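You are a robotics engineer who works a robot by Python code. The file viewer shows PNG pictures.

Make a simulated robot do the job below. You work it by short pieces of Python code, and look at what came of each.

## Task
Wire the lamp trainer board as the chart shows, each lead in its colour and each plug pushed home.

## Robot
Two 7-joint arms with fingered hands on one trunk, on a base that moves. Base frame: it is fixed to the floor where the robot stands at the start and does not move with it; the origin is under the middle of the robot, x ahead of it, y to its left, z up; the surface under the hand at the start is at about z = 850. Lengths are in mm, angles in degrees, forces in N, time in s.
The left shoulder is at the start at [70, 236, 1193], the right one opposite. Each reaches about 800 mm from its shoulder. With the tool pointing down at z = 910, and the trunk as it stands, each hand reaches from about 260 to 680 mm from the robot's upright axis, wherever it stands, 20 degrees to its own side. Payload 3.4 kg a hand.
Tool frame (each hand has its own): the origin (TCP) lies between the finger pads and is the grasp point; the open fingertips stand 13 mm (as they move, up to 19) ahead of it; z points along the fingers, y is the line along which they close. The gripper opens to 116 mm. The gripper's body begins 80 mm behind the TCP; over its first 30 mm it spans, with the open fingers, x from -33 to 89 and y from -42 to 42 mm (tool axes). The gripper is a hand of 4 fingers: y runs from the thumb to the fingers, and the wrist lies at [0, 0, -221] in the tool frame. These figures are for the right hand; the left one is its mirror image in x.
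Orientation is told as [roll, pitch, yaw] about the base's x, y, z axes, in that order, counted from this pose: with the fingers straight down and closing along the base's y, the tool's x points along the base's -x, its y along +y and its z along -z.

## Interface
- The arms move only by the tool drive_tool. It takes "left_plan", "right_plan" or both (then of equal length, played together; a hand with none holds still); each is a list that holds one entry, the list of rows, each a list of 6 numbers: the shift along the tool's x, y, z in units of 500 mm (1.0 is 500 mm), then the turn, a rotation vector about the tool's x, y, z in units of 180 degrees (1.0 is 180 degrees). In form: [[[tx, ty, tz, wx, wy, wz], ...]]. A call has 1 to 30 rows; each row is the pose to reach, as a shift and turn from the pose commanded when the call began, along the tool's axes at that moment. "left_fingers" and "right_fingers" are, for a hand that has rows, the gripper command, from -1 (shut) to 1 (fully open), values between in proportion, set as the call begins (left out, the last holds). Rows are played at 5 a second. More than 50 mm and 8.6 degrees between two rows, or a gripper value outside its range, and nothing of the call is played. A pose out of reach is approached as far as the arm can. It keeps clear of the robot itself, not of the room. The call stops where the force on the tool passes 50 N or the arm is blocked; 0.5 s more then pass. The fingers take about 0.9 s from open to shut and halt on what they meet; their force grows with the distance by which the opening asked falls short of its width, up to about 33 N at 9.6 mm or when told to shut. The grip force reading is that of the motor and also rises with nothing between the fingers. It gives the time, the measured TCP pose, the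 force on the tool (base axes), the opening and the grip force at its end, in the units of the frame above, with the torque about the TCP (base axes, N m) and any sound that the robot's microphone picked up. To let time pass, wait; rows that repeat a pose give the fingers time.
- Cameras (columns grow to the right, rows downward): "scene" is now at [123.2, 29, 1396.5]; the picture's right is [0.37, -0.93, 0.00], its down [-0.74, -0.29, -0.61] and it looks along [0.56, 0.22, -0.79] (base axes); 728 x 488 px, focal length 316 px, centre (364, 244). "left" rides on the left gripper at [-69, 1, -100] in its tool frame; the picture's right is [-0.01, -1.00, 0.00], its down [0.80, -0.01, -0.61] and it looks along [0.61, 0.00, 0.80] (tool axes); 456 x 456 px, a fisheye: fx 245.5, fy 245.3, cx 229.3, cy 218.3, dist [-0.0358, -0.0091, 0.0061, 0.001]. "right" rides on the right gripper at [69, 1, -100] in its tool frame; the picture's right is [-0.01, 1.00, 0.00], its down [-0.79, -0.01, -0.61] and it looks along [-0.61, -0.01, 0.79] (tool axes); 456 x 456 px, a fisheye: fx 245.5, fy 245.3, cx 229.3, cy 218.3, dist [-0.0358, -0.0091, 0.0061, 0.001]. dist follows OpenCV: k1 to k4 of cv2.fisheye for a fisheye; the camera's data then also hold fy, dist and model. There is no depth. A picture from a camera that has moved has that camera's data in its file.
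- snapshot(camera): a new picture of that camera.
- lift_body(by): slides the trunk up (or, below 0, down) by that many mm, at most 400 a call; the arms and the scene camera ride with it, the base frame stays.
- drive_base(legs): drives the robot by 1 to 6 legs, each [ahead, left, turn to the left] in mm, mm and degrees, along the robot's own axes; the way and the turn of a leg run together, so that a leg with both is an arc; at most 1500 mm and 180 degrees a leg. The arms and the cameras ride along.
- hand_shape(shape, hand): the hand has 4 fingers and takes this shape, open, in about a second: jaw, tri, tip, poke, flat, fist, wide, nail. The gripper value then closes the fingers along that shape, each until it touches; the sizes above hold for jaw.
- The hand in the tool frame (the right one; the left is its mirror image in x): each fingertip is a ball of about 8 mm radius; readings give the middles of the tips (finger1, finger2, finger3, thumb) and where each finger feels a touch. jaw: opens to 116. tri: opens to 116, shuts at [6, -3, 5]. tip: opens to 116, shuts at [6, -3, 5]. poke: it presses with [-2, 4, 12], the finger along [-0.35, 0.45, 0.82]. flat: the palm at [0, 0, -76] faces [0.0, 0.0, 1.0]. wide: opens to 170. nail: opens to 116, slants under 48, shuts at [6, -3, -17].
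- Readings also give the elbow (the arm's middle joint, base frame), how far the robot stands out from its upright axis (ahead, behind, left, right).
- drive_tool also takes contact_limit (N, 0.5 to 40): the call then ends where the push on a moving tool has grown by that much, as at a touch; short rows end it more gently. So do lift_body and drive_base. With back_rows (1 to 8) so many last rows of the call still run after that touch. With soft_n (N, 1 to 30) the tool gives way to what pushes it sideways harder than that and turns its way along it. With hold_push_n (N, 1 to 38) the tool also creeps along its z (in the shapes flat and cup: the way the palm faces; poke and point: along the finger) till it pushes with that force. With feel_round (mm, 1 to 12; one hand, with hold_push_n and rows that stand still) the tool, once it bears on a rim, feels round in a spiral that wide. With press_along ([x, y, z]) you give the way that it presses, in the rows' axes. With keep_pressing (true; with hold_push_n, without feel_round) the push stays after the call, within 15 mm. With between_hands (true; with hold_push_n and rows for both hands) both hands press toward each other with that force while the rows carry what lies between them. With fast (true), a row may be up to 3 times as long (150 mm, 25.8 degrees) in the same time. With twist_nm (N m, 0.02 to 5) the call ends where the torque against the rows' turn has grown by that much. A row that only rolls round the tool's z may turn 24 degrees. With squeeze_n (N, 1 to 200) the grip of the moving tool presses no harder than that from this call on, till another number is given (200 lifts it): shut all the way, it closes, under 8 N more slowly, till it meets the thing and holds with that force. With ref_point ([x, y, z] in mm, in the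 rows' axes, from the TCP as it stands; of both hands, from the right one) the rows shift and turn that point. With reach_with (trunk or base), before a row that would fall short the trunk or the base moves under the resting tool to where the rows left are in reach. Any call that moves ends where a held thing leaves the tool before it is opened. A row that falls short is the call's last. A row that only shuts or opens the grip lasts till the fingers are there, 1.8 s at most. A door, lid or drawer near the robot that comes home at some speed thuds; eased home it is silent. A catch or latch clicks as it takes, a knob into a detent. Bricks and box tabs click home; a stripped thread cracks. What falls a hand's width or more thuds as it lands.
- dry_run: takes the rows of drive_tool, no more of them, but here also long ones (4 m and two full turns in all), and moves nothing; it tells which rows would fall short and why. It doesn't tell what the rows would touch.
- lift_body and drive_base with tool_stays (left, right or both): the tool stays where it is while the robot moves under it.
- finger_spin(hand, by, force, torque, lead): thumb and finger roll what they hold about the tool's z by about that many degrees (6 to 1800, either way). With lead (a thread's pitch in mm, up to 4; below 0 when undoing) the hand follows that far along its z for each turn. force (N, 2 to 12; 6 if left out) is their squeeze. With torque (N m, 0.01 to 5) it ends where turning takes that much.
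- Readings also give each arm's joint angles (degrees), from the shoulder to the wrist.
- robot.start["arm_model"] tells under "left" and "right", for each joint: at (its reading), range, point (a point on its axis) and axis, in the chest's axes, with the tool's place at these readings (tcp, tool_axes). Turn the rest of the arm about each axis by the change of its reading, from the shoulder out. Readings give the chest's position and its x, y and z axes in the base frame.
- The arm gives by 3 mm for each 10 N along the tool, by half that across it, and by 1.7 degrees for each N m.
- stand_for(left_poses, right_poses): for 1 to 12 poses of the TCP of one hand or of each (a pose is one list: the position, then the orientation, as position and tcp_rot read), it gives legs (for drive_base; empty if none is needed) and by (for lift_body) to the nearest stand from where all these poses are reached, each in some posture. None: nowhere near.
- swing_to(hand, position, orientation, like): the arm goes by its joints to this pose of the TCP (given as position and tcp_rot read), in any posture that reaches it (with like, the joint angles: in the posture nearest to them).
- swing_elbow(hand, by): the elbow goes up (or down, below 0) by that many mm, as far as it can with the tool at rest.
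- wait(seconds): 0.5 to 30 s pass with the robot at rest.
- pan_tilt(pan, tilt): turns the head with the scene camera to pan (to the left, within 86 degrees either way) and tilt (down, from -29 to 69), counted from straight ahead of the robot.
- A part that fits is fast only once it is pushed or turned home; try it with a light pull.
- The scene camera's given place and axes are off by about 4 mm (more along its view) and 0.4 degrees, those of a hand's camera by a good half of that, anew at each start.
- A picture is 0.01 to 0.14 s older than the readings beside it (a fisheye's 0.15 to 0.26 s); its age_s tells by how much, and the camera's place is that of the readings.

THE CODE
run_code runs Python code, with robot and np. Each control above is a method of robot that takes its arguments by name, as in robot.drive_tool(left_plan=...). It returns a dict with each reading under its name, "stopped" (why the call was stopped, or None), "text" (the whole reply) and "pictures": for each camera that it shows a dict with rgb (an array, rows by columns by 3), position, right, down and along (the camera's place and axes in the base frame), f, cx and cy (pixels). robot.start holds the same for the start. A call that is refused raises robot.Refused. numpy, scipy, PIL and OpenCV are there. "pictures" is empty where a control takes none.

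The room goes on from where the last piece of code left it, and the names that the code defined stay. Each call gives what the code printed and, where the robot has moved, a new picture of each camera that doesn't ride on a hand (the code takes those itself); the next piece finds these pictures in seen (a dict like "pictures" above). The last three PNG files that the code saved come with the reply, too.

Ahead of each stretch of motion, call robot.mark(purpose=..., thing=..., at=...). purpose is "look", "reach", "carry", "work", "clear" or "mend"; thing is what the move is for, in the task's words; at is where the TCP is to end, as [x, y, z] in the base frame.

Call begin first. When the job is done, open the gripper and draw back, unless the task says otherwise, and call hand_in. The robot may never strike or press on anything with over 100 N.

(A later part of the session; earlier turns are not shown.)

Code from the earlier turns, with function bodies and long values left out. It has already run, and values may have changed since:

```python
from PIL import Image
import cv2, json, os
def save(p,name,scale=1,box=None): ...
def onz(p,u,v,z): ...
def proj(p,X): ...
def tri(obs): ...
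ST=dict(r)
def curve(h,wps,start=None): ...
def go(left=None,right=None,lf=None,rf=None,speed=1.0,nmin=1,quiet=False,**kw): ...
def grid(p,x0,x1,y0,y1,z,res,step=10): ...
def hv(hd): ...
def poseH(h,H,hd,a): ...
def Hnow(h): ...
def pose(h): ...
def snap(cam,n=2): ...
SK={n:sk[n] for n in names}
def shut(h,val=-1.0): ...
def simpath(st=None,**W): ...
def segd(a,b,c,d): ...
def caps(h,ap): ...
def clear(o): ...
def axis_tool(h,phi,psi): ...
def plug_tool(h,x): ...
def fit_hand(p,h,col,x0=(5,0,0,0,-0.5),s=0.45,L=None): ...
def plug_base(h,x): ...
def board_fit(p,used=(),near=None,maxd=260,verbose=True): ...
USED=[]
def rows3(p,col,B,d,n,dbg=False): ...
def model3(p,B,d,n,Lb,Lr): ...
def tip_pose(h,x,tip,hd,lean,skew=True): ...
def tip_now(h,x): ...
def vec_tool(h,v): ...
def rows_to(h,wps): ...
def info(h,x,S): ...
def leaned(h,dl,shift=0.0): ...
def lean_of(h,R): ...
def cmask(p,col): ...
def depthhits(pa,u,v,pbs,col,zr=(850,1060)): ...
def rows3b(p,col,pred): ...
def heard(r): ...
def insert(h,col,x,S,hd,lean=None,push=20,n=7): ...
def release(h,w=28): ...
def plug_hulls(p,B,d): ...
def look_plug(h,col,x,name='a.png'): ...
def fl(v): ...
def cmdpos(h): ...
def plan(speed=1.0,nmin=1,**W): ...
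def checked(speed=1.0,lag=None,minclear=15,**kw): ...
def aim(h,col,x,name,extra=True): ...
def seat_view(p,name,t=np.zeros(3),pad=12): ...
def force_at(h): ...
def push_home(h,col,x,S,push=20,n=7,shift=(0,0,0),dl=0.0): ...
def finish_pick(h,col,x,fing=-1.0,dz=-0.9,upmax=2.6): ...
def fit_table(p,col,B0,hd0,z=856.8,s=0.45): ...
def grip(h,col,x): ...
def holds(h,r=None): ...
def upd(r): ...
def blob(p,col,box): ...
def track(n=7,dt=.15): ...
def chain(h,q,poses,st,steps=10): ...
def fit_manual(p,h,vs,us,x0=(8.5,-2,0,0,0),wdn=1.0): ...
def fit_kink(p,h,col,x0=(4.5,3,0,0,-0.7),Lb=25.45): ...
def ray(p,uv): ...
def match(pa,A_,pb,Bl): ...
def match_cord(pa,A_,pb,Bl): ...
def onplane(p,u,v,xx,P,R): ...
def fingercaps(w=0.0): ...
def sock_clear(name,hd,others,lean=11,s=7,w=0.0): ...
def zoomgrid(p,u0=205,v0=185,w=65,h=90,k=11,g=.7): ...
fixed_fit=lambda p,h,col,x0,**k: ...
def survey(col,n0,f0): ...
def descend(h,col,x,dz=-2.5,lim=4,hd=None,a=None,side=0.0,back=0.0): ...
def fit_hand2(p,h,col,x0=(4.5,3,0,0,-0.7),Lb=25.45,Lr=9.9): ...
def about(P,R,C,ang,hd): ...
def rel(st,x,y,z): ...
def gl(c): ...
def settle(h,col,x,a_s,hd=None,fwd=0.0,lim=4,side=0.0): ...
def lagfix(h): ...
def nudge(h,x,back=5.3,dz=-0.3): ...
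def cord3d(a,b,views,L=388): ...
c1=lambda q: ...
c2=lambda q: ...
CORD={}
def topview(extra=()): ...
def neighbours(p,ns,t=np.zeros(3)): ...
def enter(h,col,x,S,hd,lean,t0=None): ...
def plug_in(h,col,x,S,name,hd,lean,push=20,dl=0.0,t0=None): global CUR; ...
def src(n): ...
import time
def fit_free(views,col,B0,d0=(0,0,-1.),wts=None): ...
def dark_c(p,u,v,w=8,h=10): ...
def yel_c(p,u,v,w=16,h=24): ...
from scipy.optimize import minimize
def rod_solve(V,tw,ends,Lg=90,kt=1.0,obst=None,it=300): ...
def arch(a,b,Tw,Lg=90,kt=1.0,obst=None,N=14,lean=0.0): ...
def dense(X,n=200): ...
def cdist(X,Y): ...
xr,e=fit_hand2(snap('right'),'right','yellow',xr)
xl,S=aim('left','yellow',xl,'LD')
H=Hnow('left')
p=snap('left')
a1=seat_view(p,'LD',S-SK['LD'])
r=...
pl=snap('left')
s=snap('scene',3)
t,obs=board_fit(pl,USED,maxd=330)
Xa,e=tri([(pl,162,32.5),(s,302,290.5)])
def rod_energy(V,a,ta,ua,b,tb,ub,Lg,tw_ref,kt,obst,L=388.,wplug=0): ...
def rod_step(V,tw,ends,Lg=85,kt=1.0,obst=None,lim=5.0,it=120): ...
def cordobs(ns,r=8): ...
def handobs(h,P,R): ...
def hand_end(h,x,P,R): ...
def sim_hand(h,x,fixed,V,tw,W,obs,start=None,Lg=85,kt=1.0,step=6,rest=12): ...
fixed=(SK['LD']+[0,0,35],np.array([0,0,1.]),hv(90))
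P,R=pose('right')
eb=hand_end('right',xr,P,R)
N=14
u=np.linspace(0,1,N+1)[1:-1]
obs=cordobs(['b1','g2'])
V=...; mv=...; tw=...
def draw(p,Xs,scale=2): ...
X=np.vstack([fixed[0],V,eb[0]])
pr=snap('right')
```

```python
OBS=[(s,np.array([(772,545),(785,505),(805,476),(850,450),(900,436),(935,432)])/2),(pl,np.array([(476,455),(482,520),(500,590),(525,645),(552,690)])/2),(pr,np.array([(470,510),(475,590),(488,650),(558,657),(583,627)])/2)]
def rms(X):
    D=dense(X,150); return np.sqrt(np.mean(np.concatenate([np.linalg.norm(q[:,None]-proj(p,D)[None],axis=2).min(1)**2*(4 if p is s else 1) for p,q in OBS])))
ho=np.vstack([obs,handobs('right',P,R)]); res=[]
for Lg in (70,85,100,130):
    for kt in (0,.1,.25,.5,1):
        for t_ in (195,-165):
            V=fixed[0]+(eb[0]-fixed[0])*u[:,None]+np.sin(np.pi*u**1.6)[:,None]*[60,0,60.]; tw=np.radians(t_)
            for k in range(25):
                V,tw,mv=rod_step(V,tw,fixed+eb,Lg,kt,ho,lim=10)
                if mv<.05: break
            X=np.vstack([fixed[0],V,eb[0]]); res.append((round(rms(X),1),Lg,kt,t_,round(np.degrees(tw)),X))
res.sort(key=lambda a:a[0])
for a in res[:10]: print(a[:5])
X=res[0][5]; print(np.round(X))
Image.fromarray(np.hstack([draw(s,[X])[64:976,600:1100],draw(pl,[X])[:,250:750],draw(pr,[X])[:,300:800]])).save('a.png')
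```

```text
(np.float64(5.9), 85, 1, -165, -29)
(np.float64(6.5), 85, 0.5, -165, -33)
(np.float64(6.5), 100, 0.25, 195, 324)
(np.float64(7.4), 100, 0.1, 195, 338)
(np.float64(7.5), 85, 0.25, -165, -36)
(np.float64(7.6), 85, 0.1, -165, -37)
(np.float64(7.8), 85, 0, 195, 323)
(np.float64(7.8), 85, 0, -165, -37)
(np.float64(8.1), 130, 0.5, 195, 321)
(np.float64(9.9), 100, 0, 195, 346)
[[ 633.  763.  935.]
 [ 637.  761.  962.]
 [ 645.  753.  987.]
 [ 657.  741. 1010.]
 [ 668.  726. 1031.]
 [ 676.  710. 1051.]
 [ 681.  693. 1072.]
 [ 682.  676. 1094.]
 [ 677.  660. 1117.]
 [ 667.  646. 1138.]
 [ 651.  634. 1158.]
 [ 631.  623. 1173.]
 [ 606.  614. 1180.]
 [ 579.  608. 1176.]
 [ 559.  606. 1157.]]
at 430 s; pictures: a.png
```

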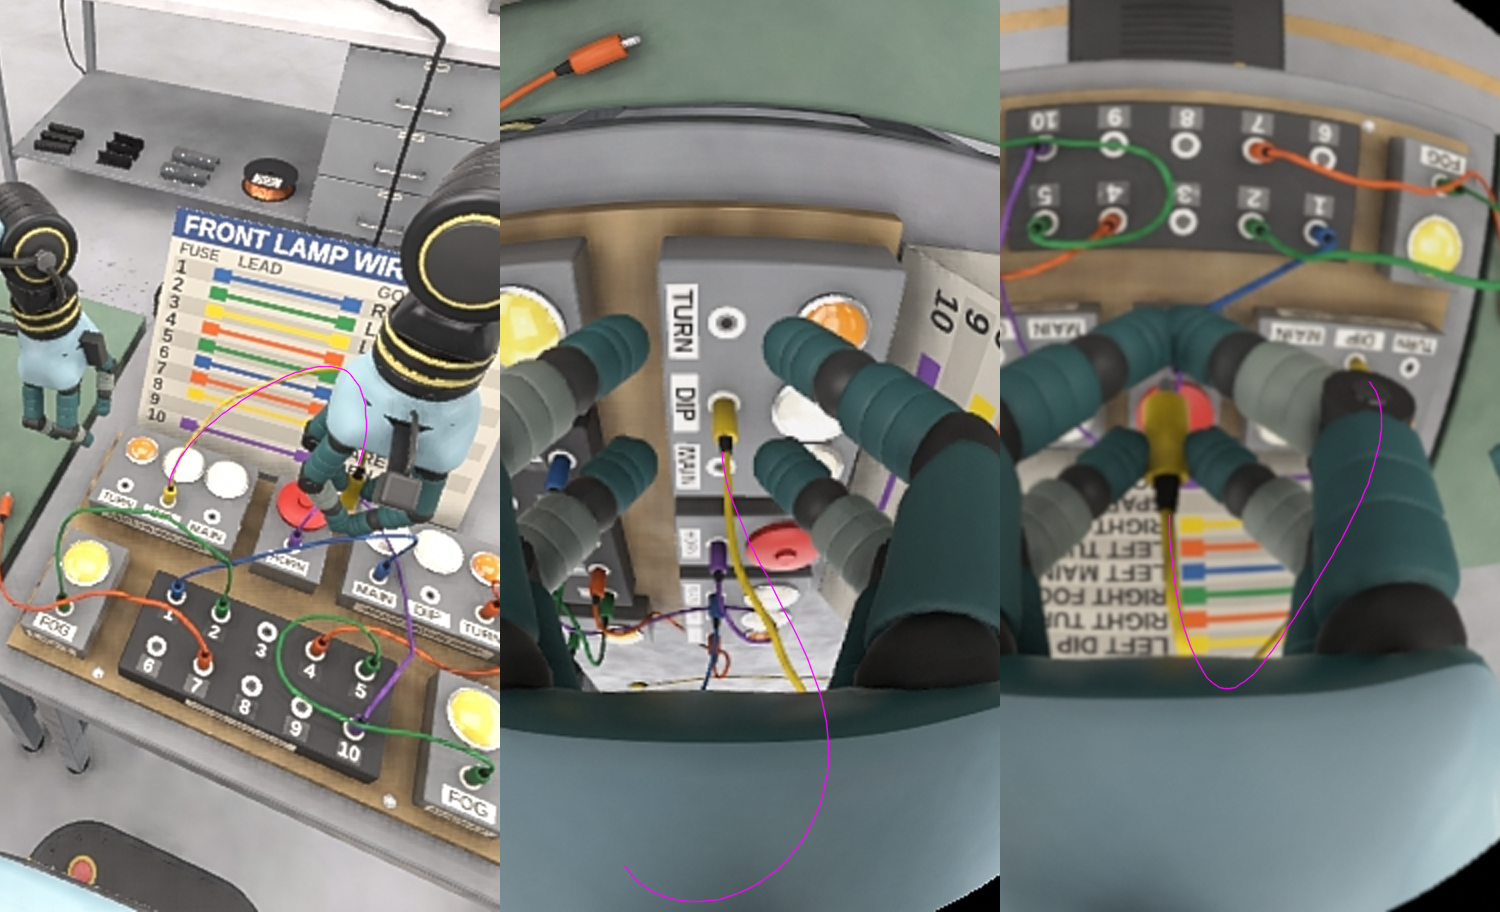

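```python
Xf=res[0][5]; S3=SK['3']
endp=[tip_pose('right',xr,S3+[-4,4,24],177,16),tip_pose('right',xr,S3+[0,0,-9],177,15)]
variants={'A':[poseH('right',(478,632,1075),177,-10),poseH('right',(494,645,985),177,-14)]+endp,
 'B':[poseH('right',(490,690,1125),177,-5),poseH('right',(465,670,1060),177,-12),poseH('right',(490,645,985),177,-14)]+endp,
 'C':[poseH('right',(500,740,1130),200,-5),poseH('right',(450,700,1070),200,-12),poseH('right',(490,645,985),185,-14)]+endp}
ims=[]; keep=dict(CORD); CORD.pop('o7'); RES={}
for nm,W in variants.items():
    for (Lg,kt,t_) in ((85,1,-29),(100,.15,330)):
        t0=time.time(); V,tw,out=sim_hand('right',xr,fixed,Xf[1:-1].copy(),np.radians(t_),W,obs,Lg=Lg,kt=kt); RES[nm,Lg]=out
        CORD['y%d'%Lg]=dense(out[-1],70); print(nm,Lg,round(time.time()-t0),np.round(out[-1][[3,6,9,12]]).tolist())
    im=topview()[100:800,30:900].copy(); cv2.putText(im,nm,(20,40),0,1.2,(255,0,0),2); ims.append(cv2.resize(im,None,fx=.6,fy=.6,interpolation=cv2.INTER_AREA))
CORD.clear(); CORD.update(keep)
Image.fromarray(np.hstack(ims)).save('a.png')
```

```text
A 85 17 [[621.0, 766.0, 1017.0], [573.0, 733.0, 1073.0], [529.0, 668.0, 1061.0], [521.0, 626.0, 991.0]]
A 100 16 [[624.0, 760.0, 1017.0], [581.0, 725.0, 1076.0], [532.0, 664.0, 1063.0], [520.0, 627.0, 991.0]]
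B 85 18 [[622.0, 765.0, 1017.0], [575.0, 731.0, 1073.0], [529.0, 666.0, 1061.0], [520.0, 626.0, 991.0]]
B 100 19 [[624.0, 760.0, 1017.0], [581.0, 725.0, 1076.0], [531.0, 664.0, 1063.0], [520.0, 627.0, 991.0]]
C 85 24 [[612.0, 775.0, 1013.0], [552.0, 753.0, 1062.0], [513.0, 684.0, 1052.0], [518.0, 631.0, 991.0]]
C 100 21 [[624.0, 760.0, 1017.0], [581.0, 725.0, 1076.0], [532.0, 664.0, 1063.0], [520.0, 627.0, 991.0]]
at 430 s; pictures: a.png
```

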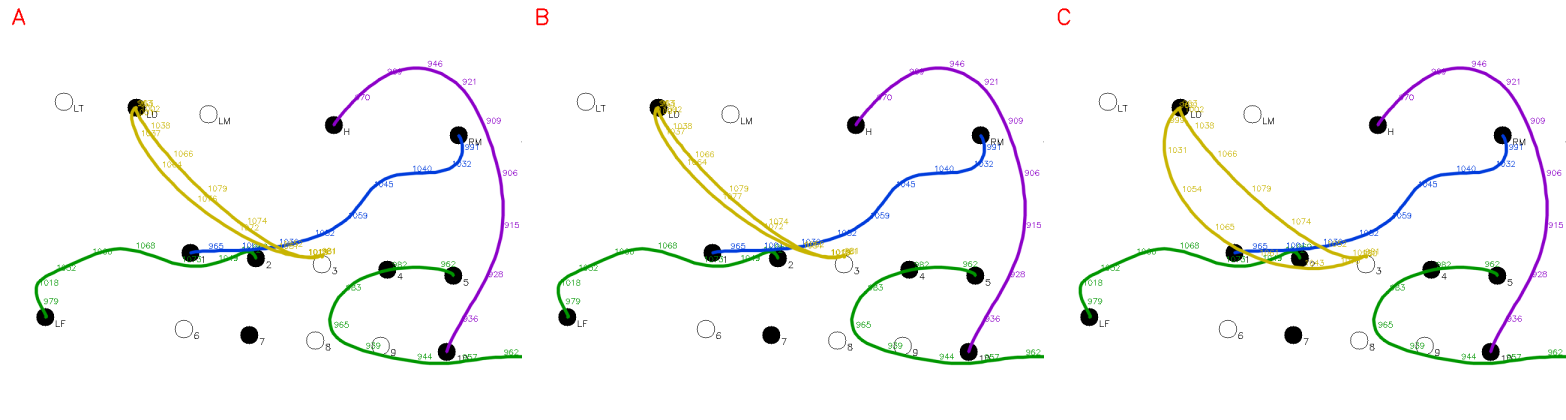

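```python
xr,e=fit_hand2(pr,'right','yellow',xr); t,obs_=board_fit(pr,USED,maxd=360); print(xr,e)
leanR=17+xr[1]-2.5; print(leanR)
W=[poseH('right',(480,630,1085),177,-10),poseH('right',(494,643,990),177,-15),tip_pose('right',xr,S3+t+[-2,2,24],177,leanR),tip_pose('right',xr,S3+t+[0,0,11],177,leanR)]
robot.mark(purpose="carry",thing="yellow lead: plug to fuse 3",at=fl(W[-1][0]))
r=checked(right=W,speed=0.5); holds('right')
xr,S=aim('right','yellow',xr,'3')
s=snap('scene'); save(s,'s.png',3,(280,180,620,460))
```

```text
board shift [0.39 0.78 0.  ] [('3', 0.92, [-0.0, -0.0]), ('8', 0.91, [-0.0, -0.0]), ('9', 0.81, [-0.0, -0.0])]
[ 6.92  5.62 -0.2   1.64 -1.  ] [ 0.   -0.01  0.07 12.  ]
20.12377373241371
right [496.6, 623.2, 936.4] [0.1, -20.3, -3.1] F [0.4, -0.3, -0.2] w 1.3 g 32.4 q [83.0, 14.0, -124.0, 112.0, 46.0, -67.0, 25.0]
t 432.6 stopped None chest [131.2, 669.0, 1351.3] ['right_touch: [-, [-19.5, 7.4, 4.4], [-18.7, -6.5, 4.4], -]', "right joints allow a turn about the tool's z of: [230.0, -220.0]"]
right holds: half gap 7.0, offset 0.1
board shift [ 1.33  0.27 -2.83] [('6', 0.96, [0.4, 0.2]), ('8', 0.94, [-0.2, -0.1])]
[ 6.96  4.03  0.02  1.65 -1.  ] [-0.    0.01 -0.07 12.  ] tip-socket [ 0.73  1.18 12.78] axis [-0.013, 0.002, -1.0]
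at 433 s; pictures: scene, a.png, h.png, s.png
```

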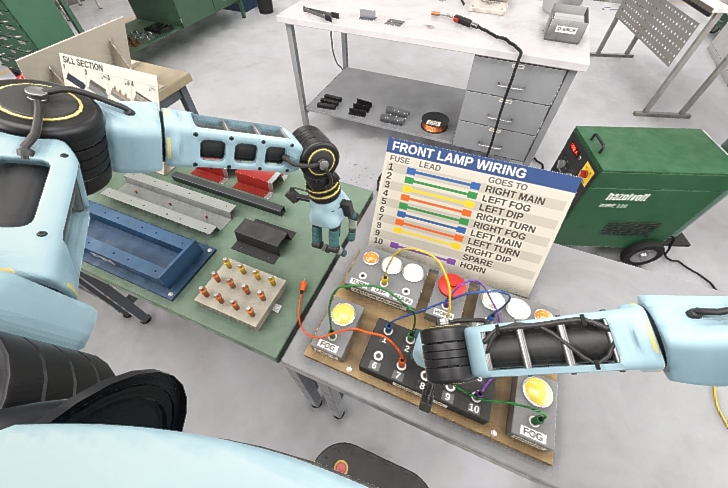

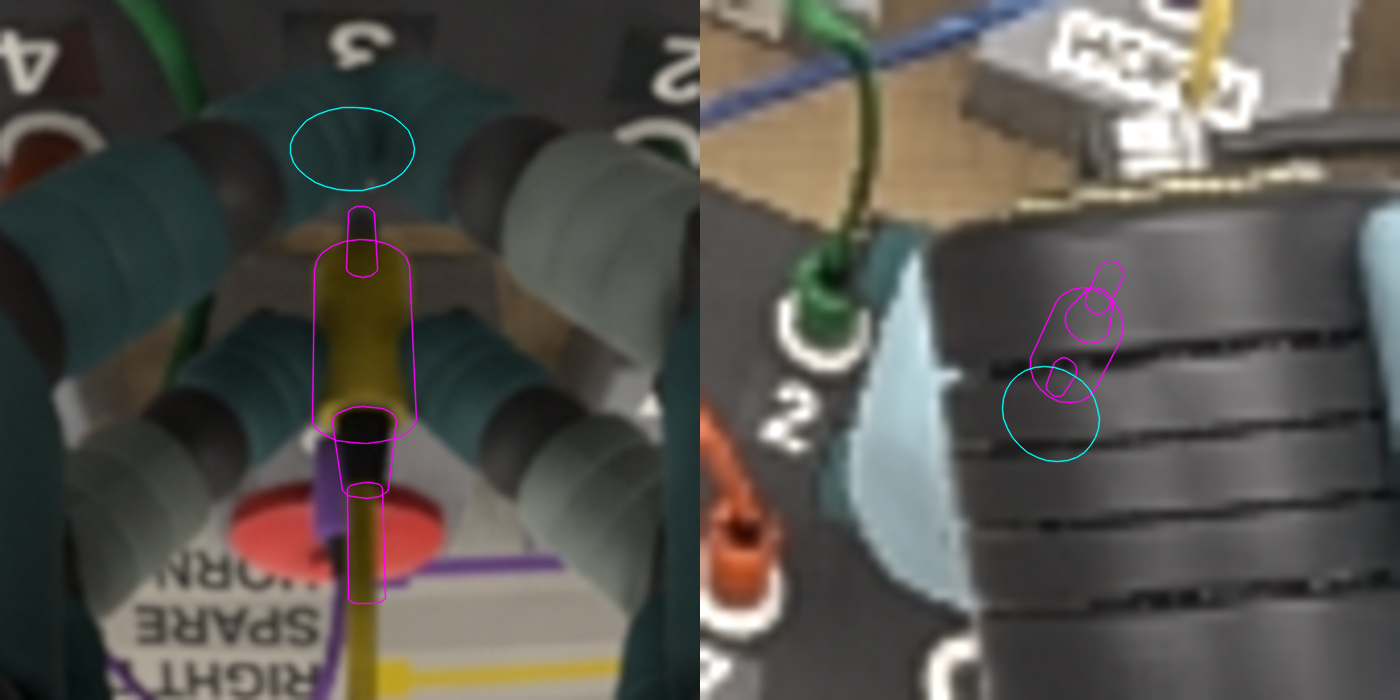

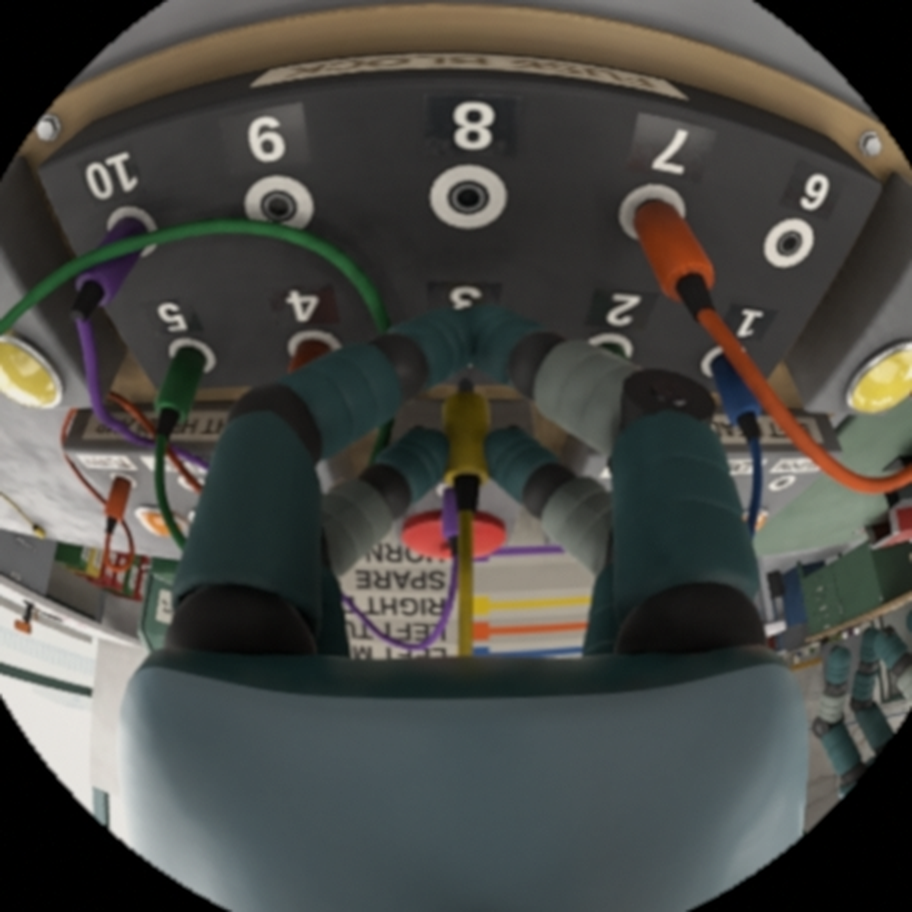

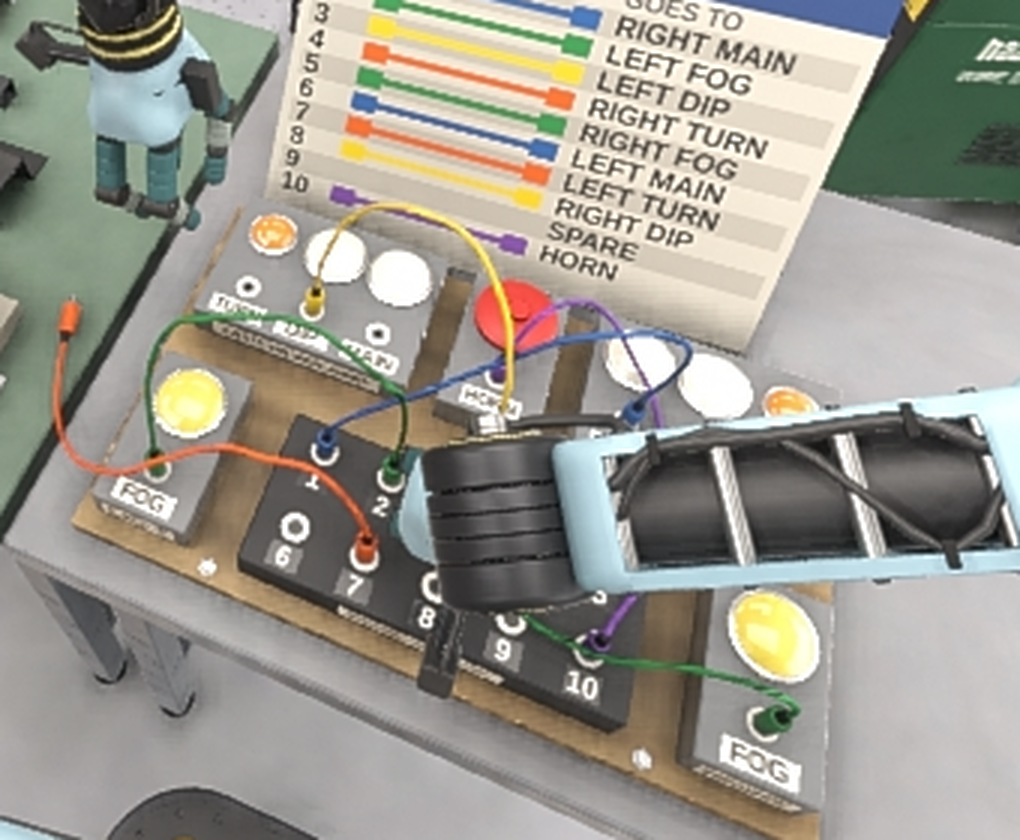

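```python
p=snap('right',3); t=S-SK['3']
Image.fromarray(np.vstack([neighbours(p,['8','9','7','6'],t),neighbours(p,['2','4','5','1'],t)])).save('a.png')
print(lagfix('right'), Hnow('right'), cmdpos('right')-pose('right')[0])
```

```text
[ 0.51  0.48 -0.  ] [516.24 622.62 937.76] [-0.72 -0.68  0.41]
at 433 s; pictures: scene, a.png
```

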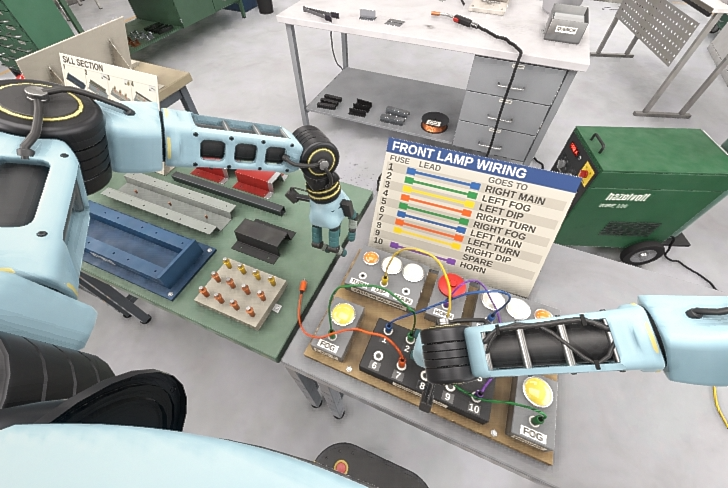

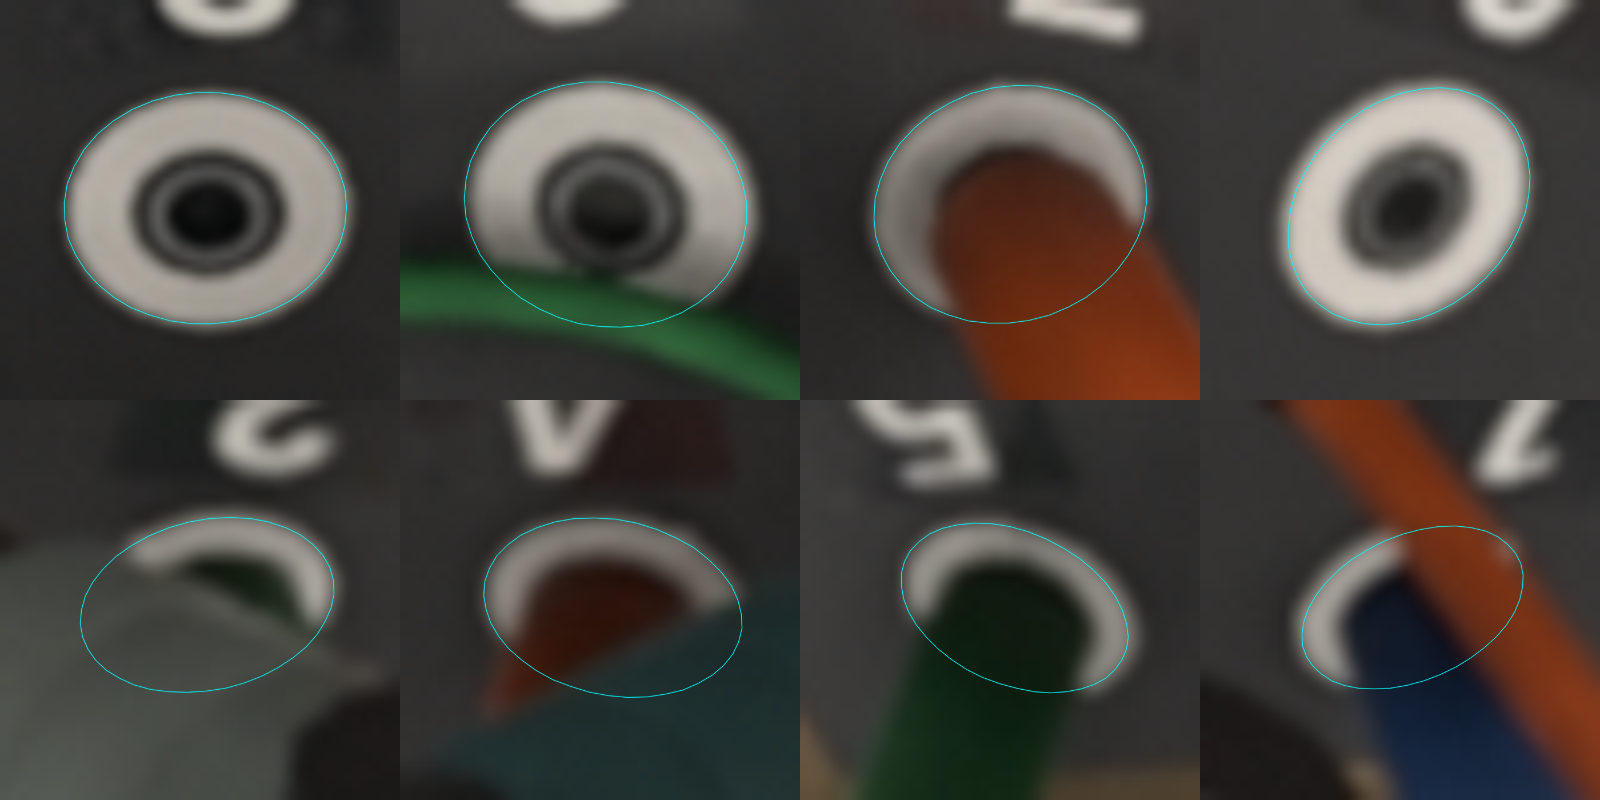

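```python
ok=plug_in('right','yellow',xr,S+lagfix('right')+[0,0.2,0],'3',177,18,dl=-3.5,t0=S-SK['3']); print(ok,USED)
```

```text
enter [-0.3 -0.  -4.5] [ 7.21  5.11  0.08  1.69 -1.  ] F [-1.5, 0.5, 0.5] True [] [None, [-18.4, 8.3, 4.0], [-19.3, -4.4, 4.7], None]
push [ 0.1 -0.1 -8.1] [ 7.74  1.63 -0.62  1.71 -1.  ] [1.4, 0.6, 21.5] None ['heard: snap'] push acts 18 mm from the pinch toward the free pair (Fz 21.5) lean 15.0
True ['4', 'RT', '2', 'LF', '10', 'H', 'RF', '5', 'RM', '1', '7', 'LD', '3']
at 436 s; pictures: scene, b.png, a.png
```

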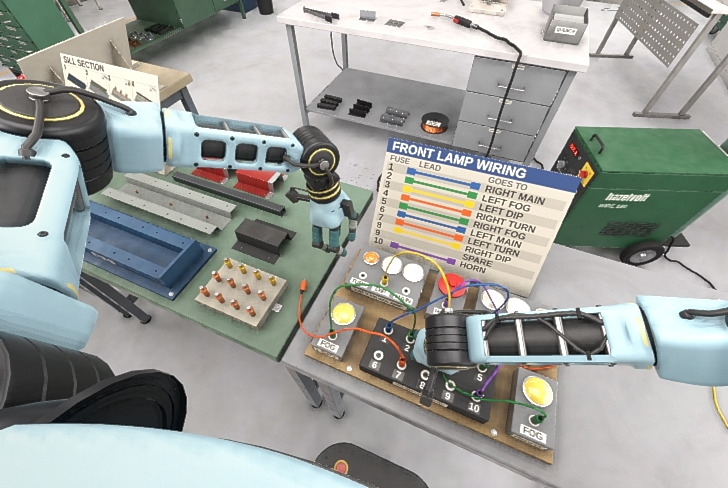

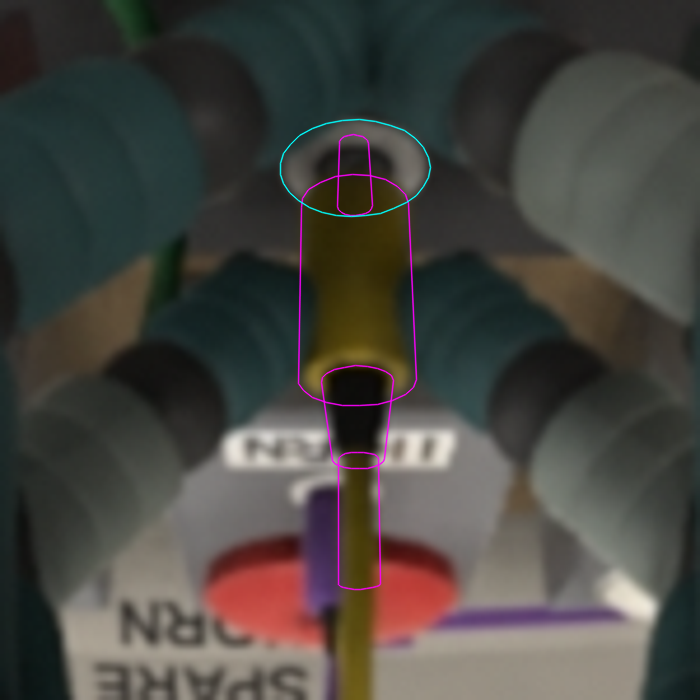

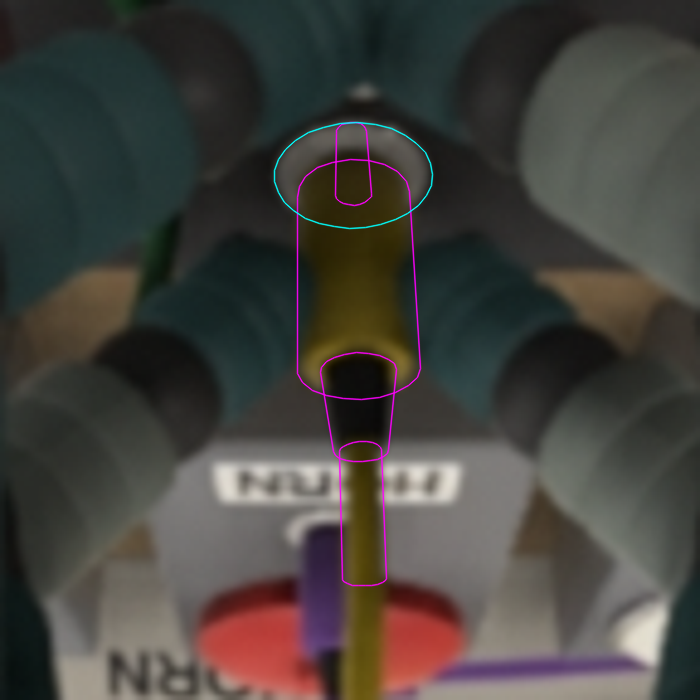

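```python
p=snap('right',3); t,obs_=board_fit(p,USED)
Image.fromarray(np.hstack([cv2.resize((255*(seat_view(p,n,t,pad=8)/255.)**.7).astype(np.uint8),(520,520)) for n in ('3','7','5')])).save('a.png')
save(p,'h.png',2)
```

```text
board shift [0.1  0.41 0.29] [('6', 0.9, [-0.0, -0.2]), ('8', 0.88, [0.0, 0.1])]
at 436 s; pictures: a.png, h.png
```

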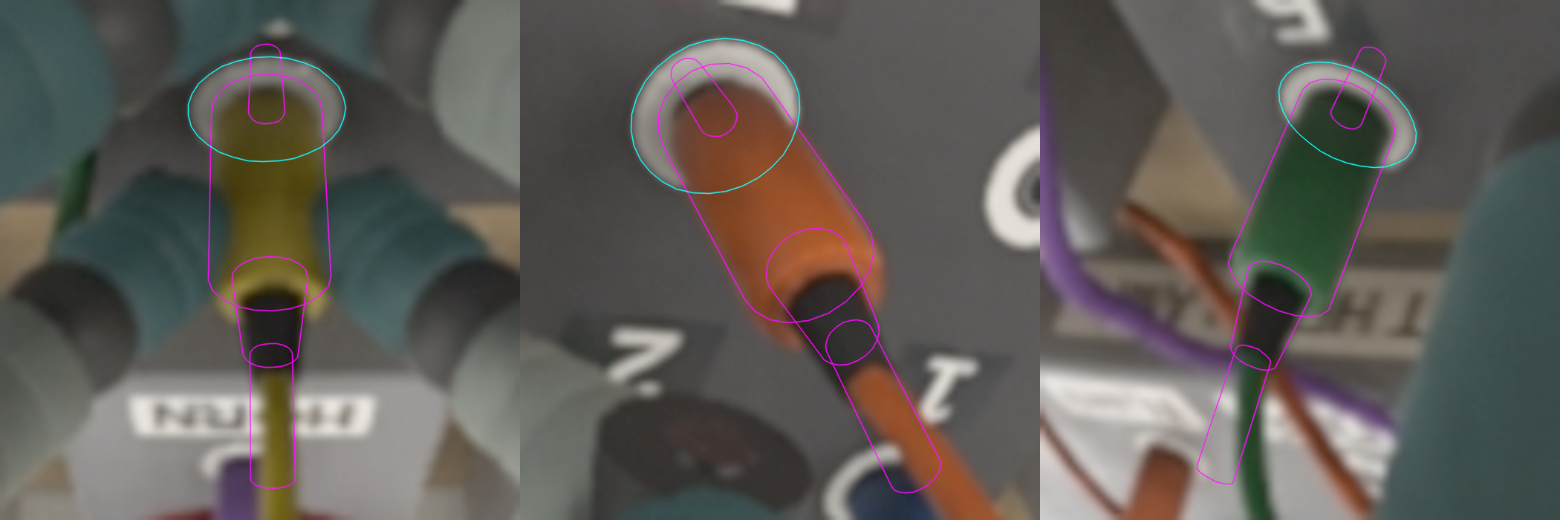

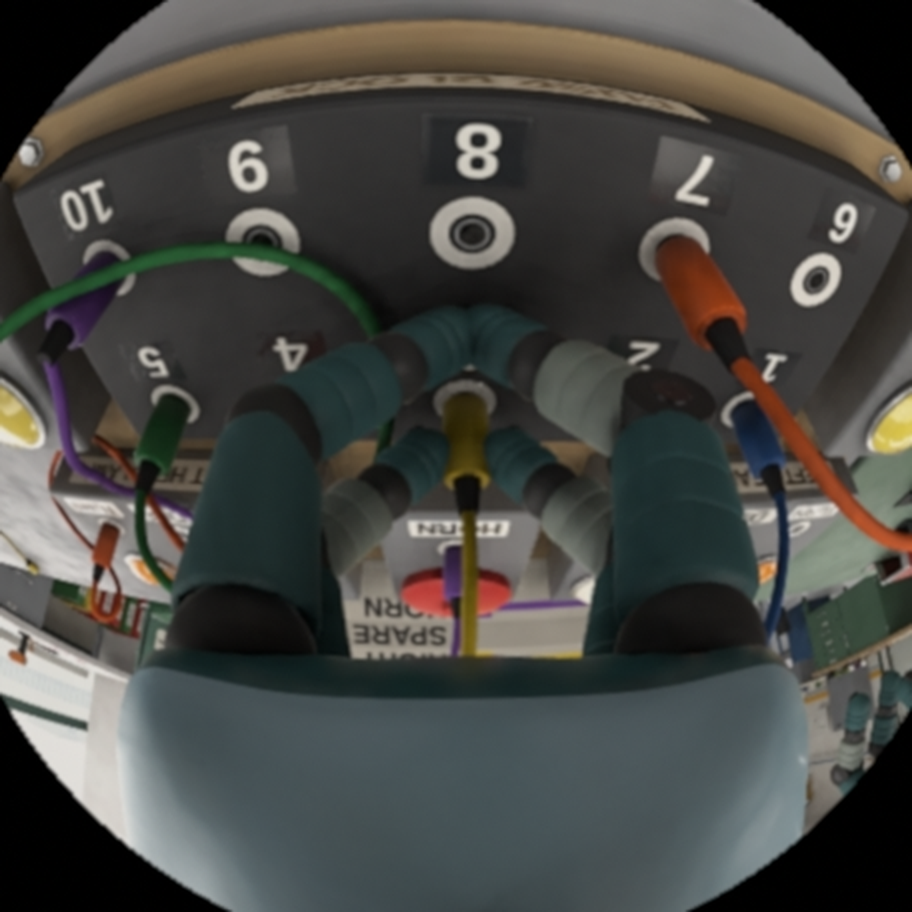

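```python
robot.mark(purpose="clear",thing="yellow plug in fuse 3",at=fl(poseH('right',(470,630,1085),177,-10)[0]))
r=release('right',20); print(heard(r),ST['right_wrist_force'])
p=snap('right'); save(p,'h.png',2)
if not heard(r):
    r=go(right=[poseH('right',(490,636,992),177,-14)],contact_limit=3)
pr=snap('right'); save(pr,'r.png',2); s=snap('scene'); save(s,'s.png',3,(280,180,620,460))
```

```text
[] [-0.2, 0.5, -0.2]
right [470.5, 635.6, 991.8] [-0.3, -14.1, -3.1] F [-0.5, 0.7, -0.4] w 20.7 g 0.0 q [89.0, 15.0, -117.0, 119.0, 60.0, -72.0, 22.0]
t 440.5 stopped None chest [131.3, 668.8, 1353.9] ["right joints allow a turn about the tool's z of: [230.0, -210.0]"]
at 441 s; pictures: scene, h.png, r.png, s.png
```

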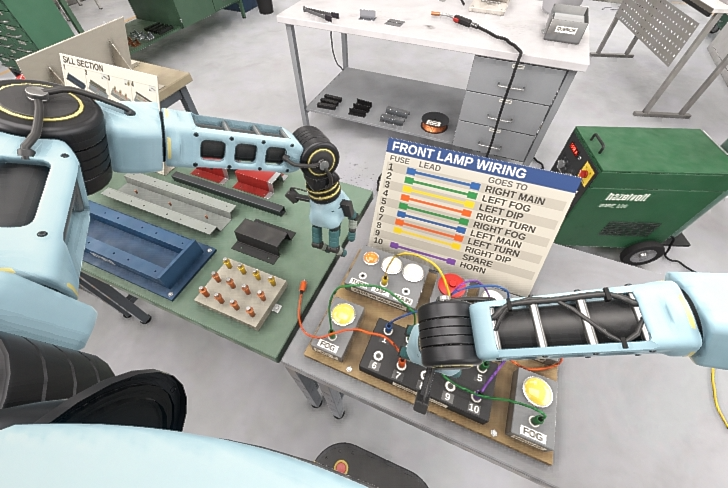

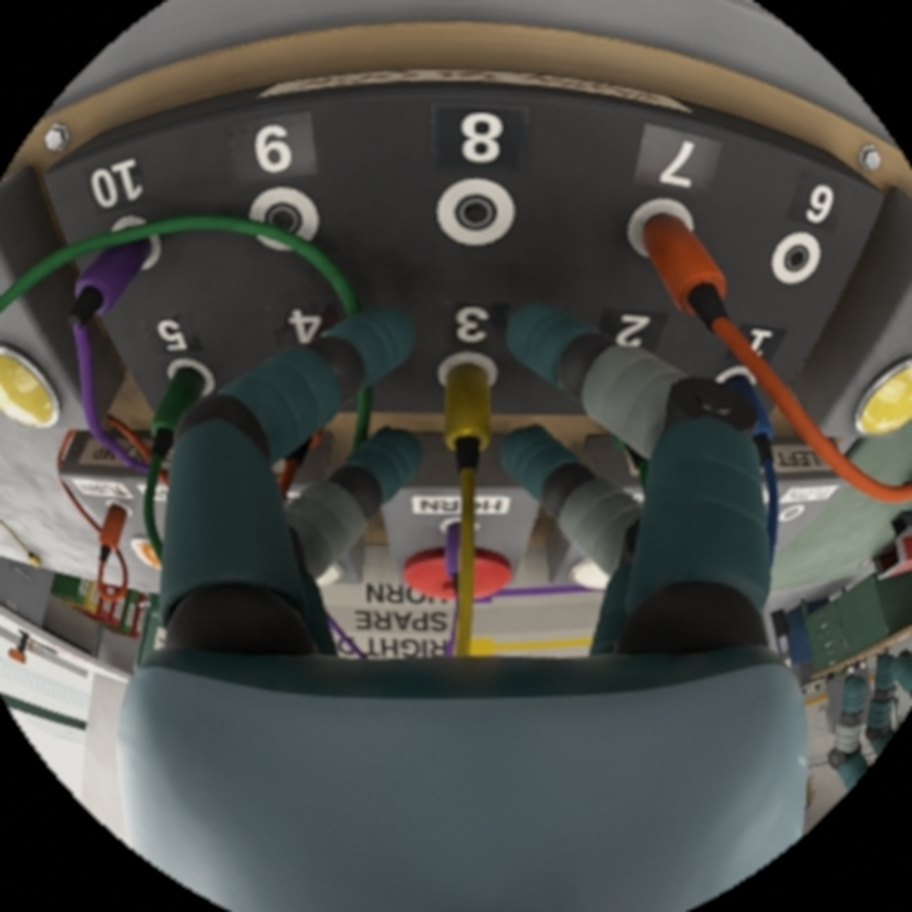

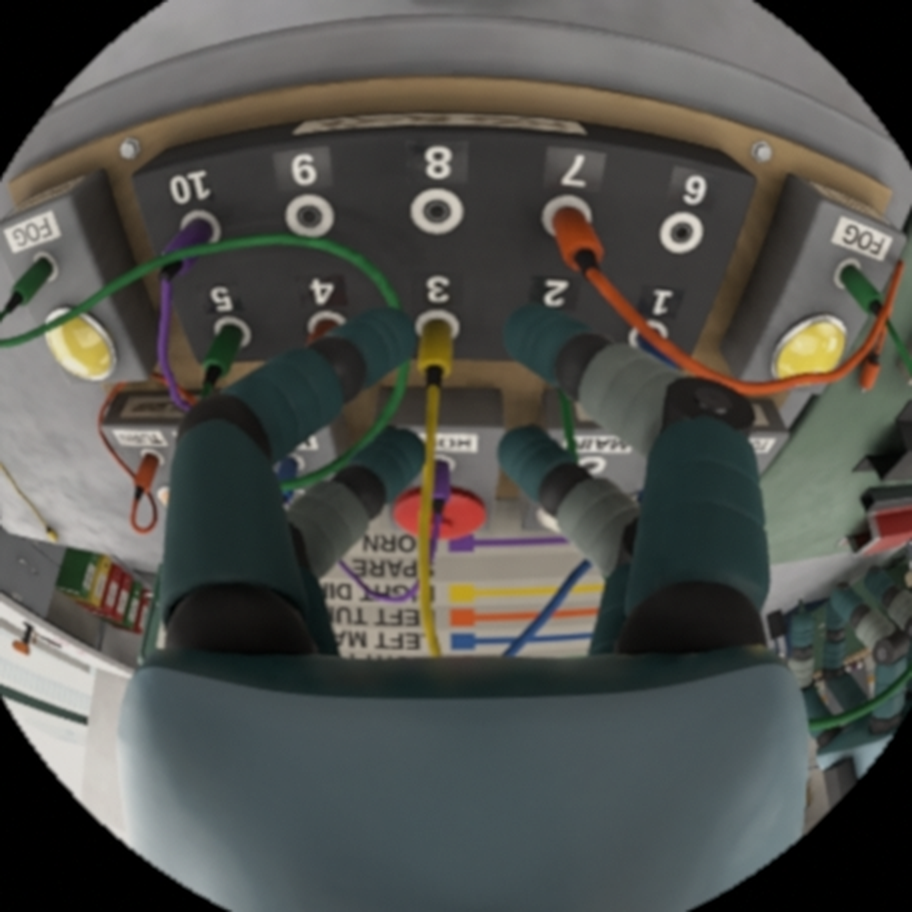

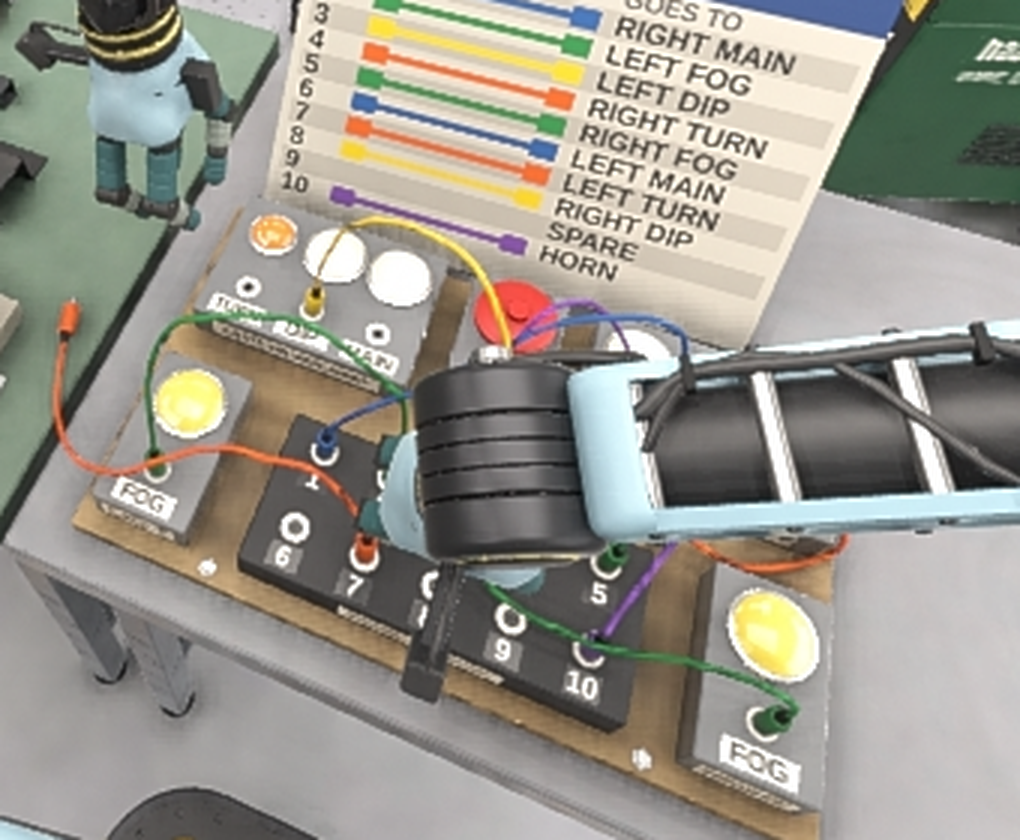

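```python
pl=snap('left',3); s=snap('scene',3)
Image.fromarray(np.hstack([grid(pl,400,640,790,1040,900,.36,20),grid(pl,400,640,790,1040,850,.36,20)])).save('a.png')
Image.fromarray(np.hstack([grid(s,400,640,790,1040,900,.36,20),grid(s,400,640,790,1040,850,.36,20)])).save('b.png')
x1,e1=fit_table(pl,'orange',(576,959),13,z=856); print(x1,e1)
vs=np.array([(604,585),(599,610),(598,640),(610,665),(632,672),(665,664),(700,657),(740,660),(775,675),(797,697),(806,715)])/2
vl=np.array([(305,72),(265,95),(220,132),(180,180),(152,240),(141,300),(143,360),(160,415)])/2
D=np.vstack([np.linspace(m,n,25) for m,n in zip(vs[:-1],vs[1:])]); OC=[]
for q in vl:
    c=[tri([(pl,*q),(s,*d)]) for d in D]; k=int(np.argmin([a[1][0] for a in c])); print(np.round(c[k][0]),round(c[k][1][0],1)); OC.append(c[k][0])
```

```text
[576.09 957.76  13.59] 0.06383319008186103
[531. 960. 742.] 0.1
[520. 950. 800.] 0.0
[505. 935. 842.] 0.5
[518. 925. 917.] 0.0
[468. 892. 886.] 0.2
[461. 866. 907.] 0.1
[464. 841. 930.] 0.2
[472. 815. 946.] 0.0
at 441 s; pictures: a.png, b.png
```

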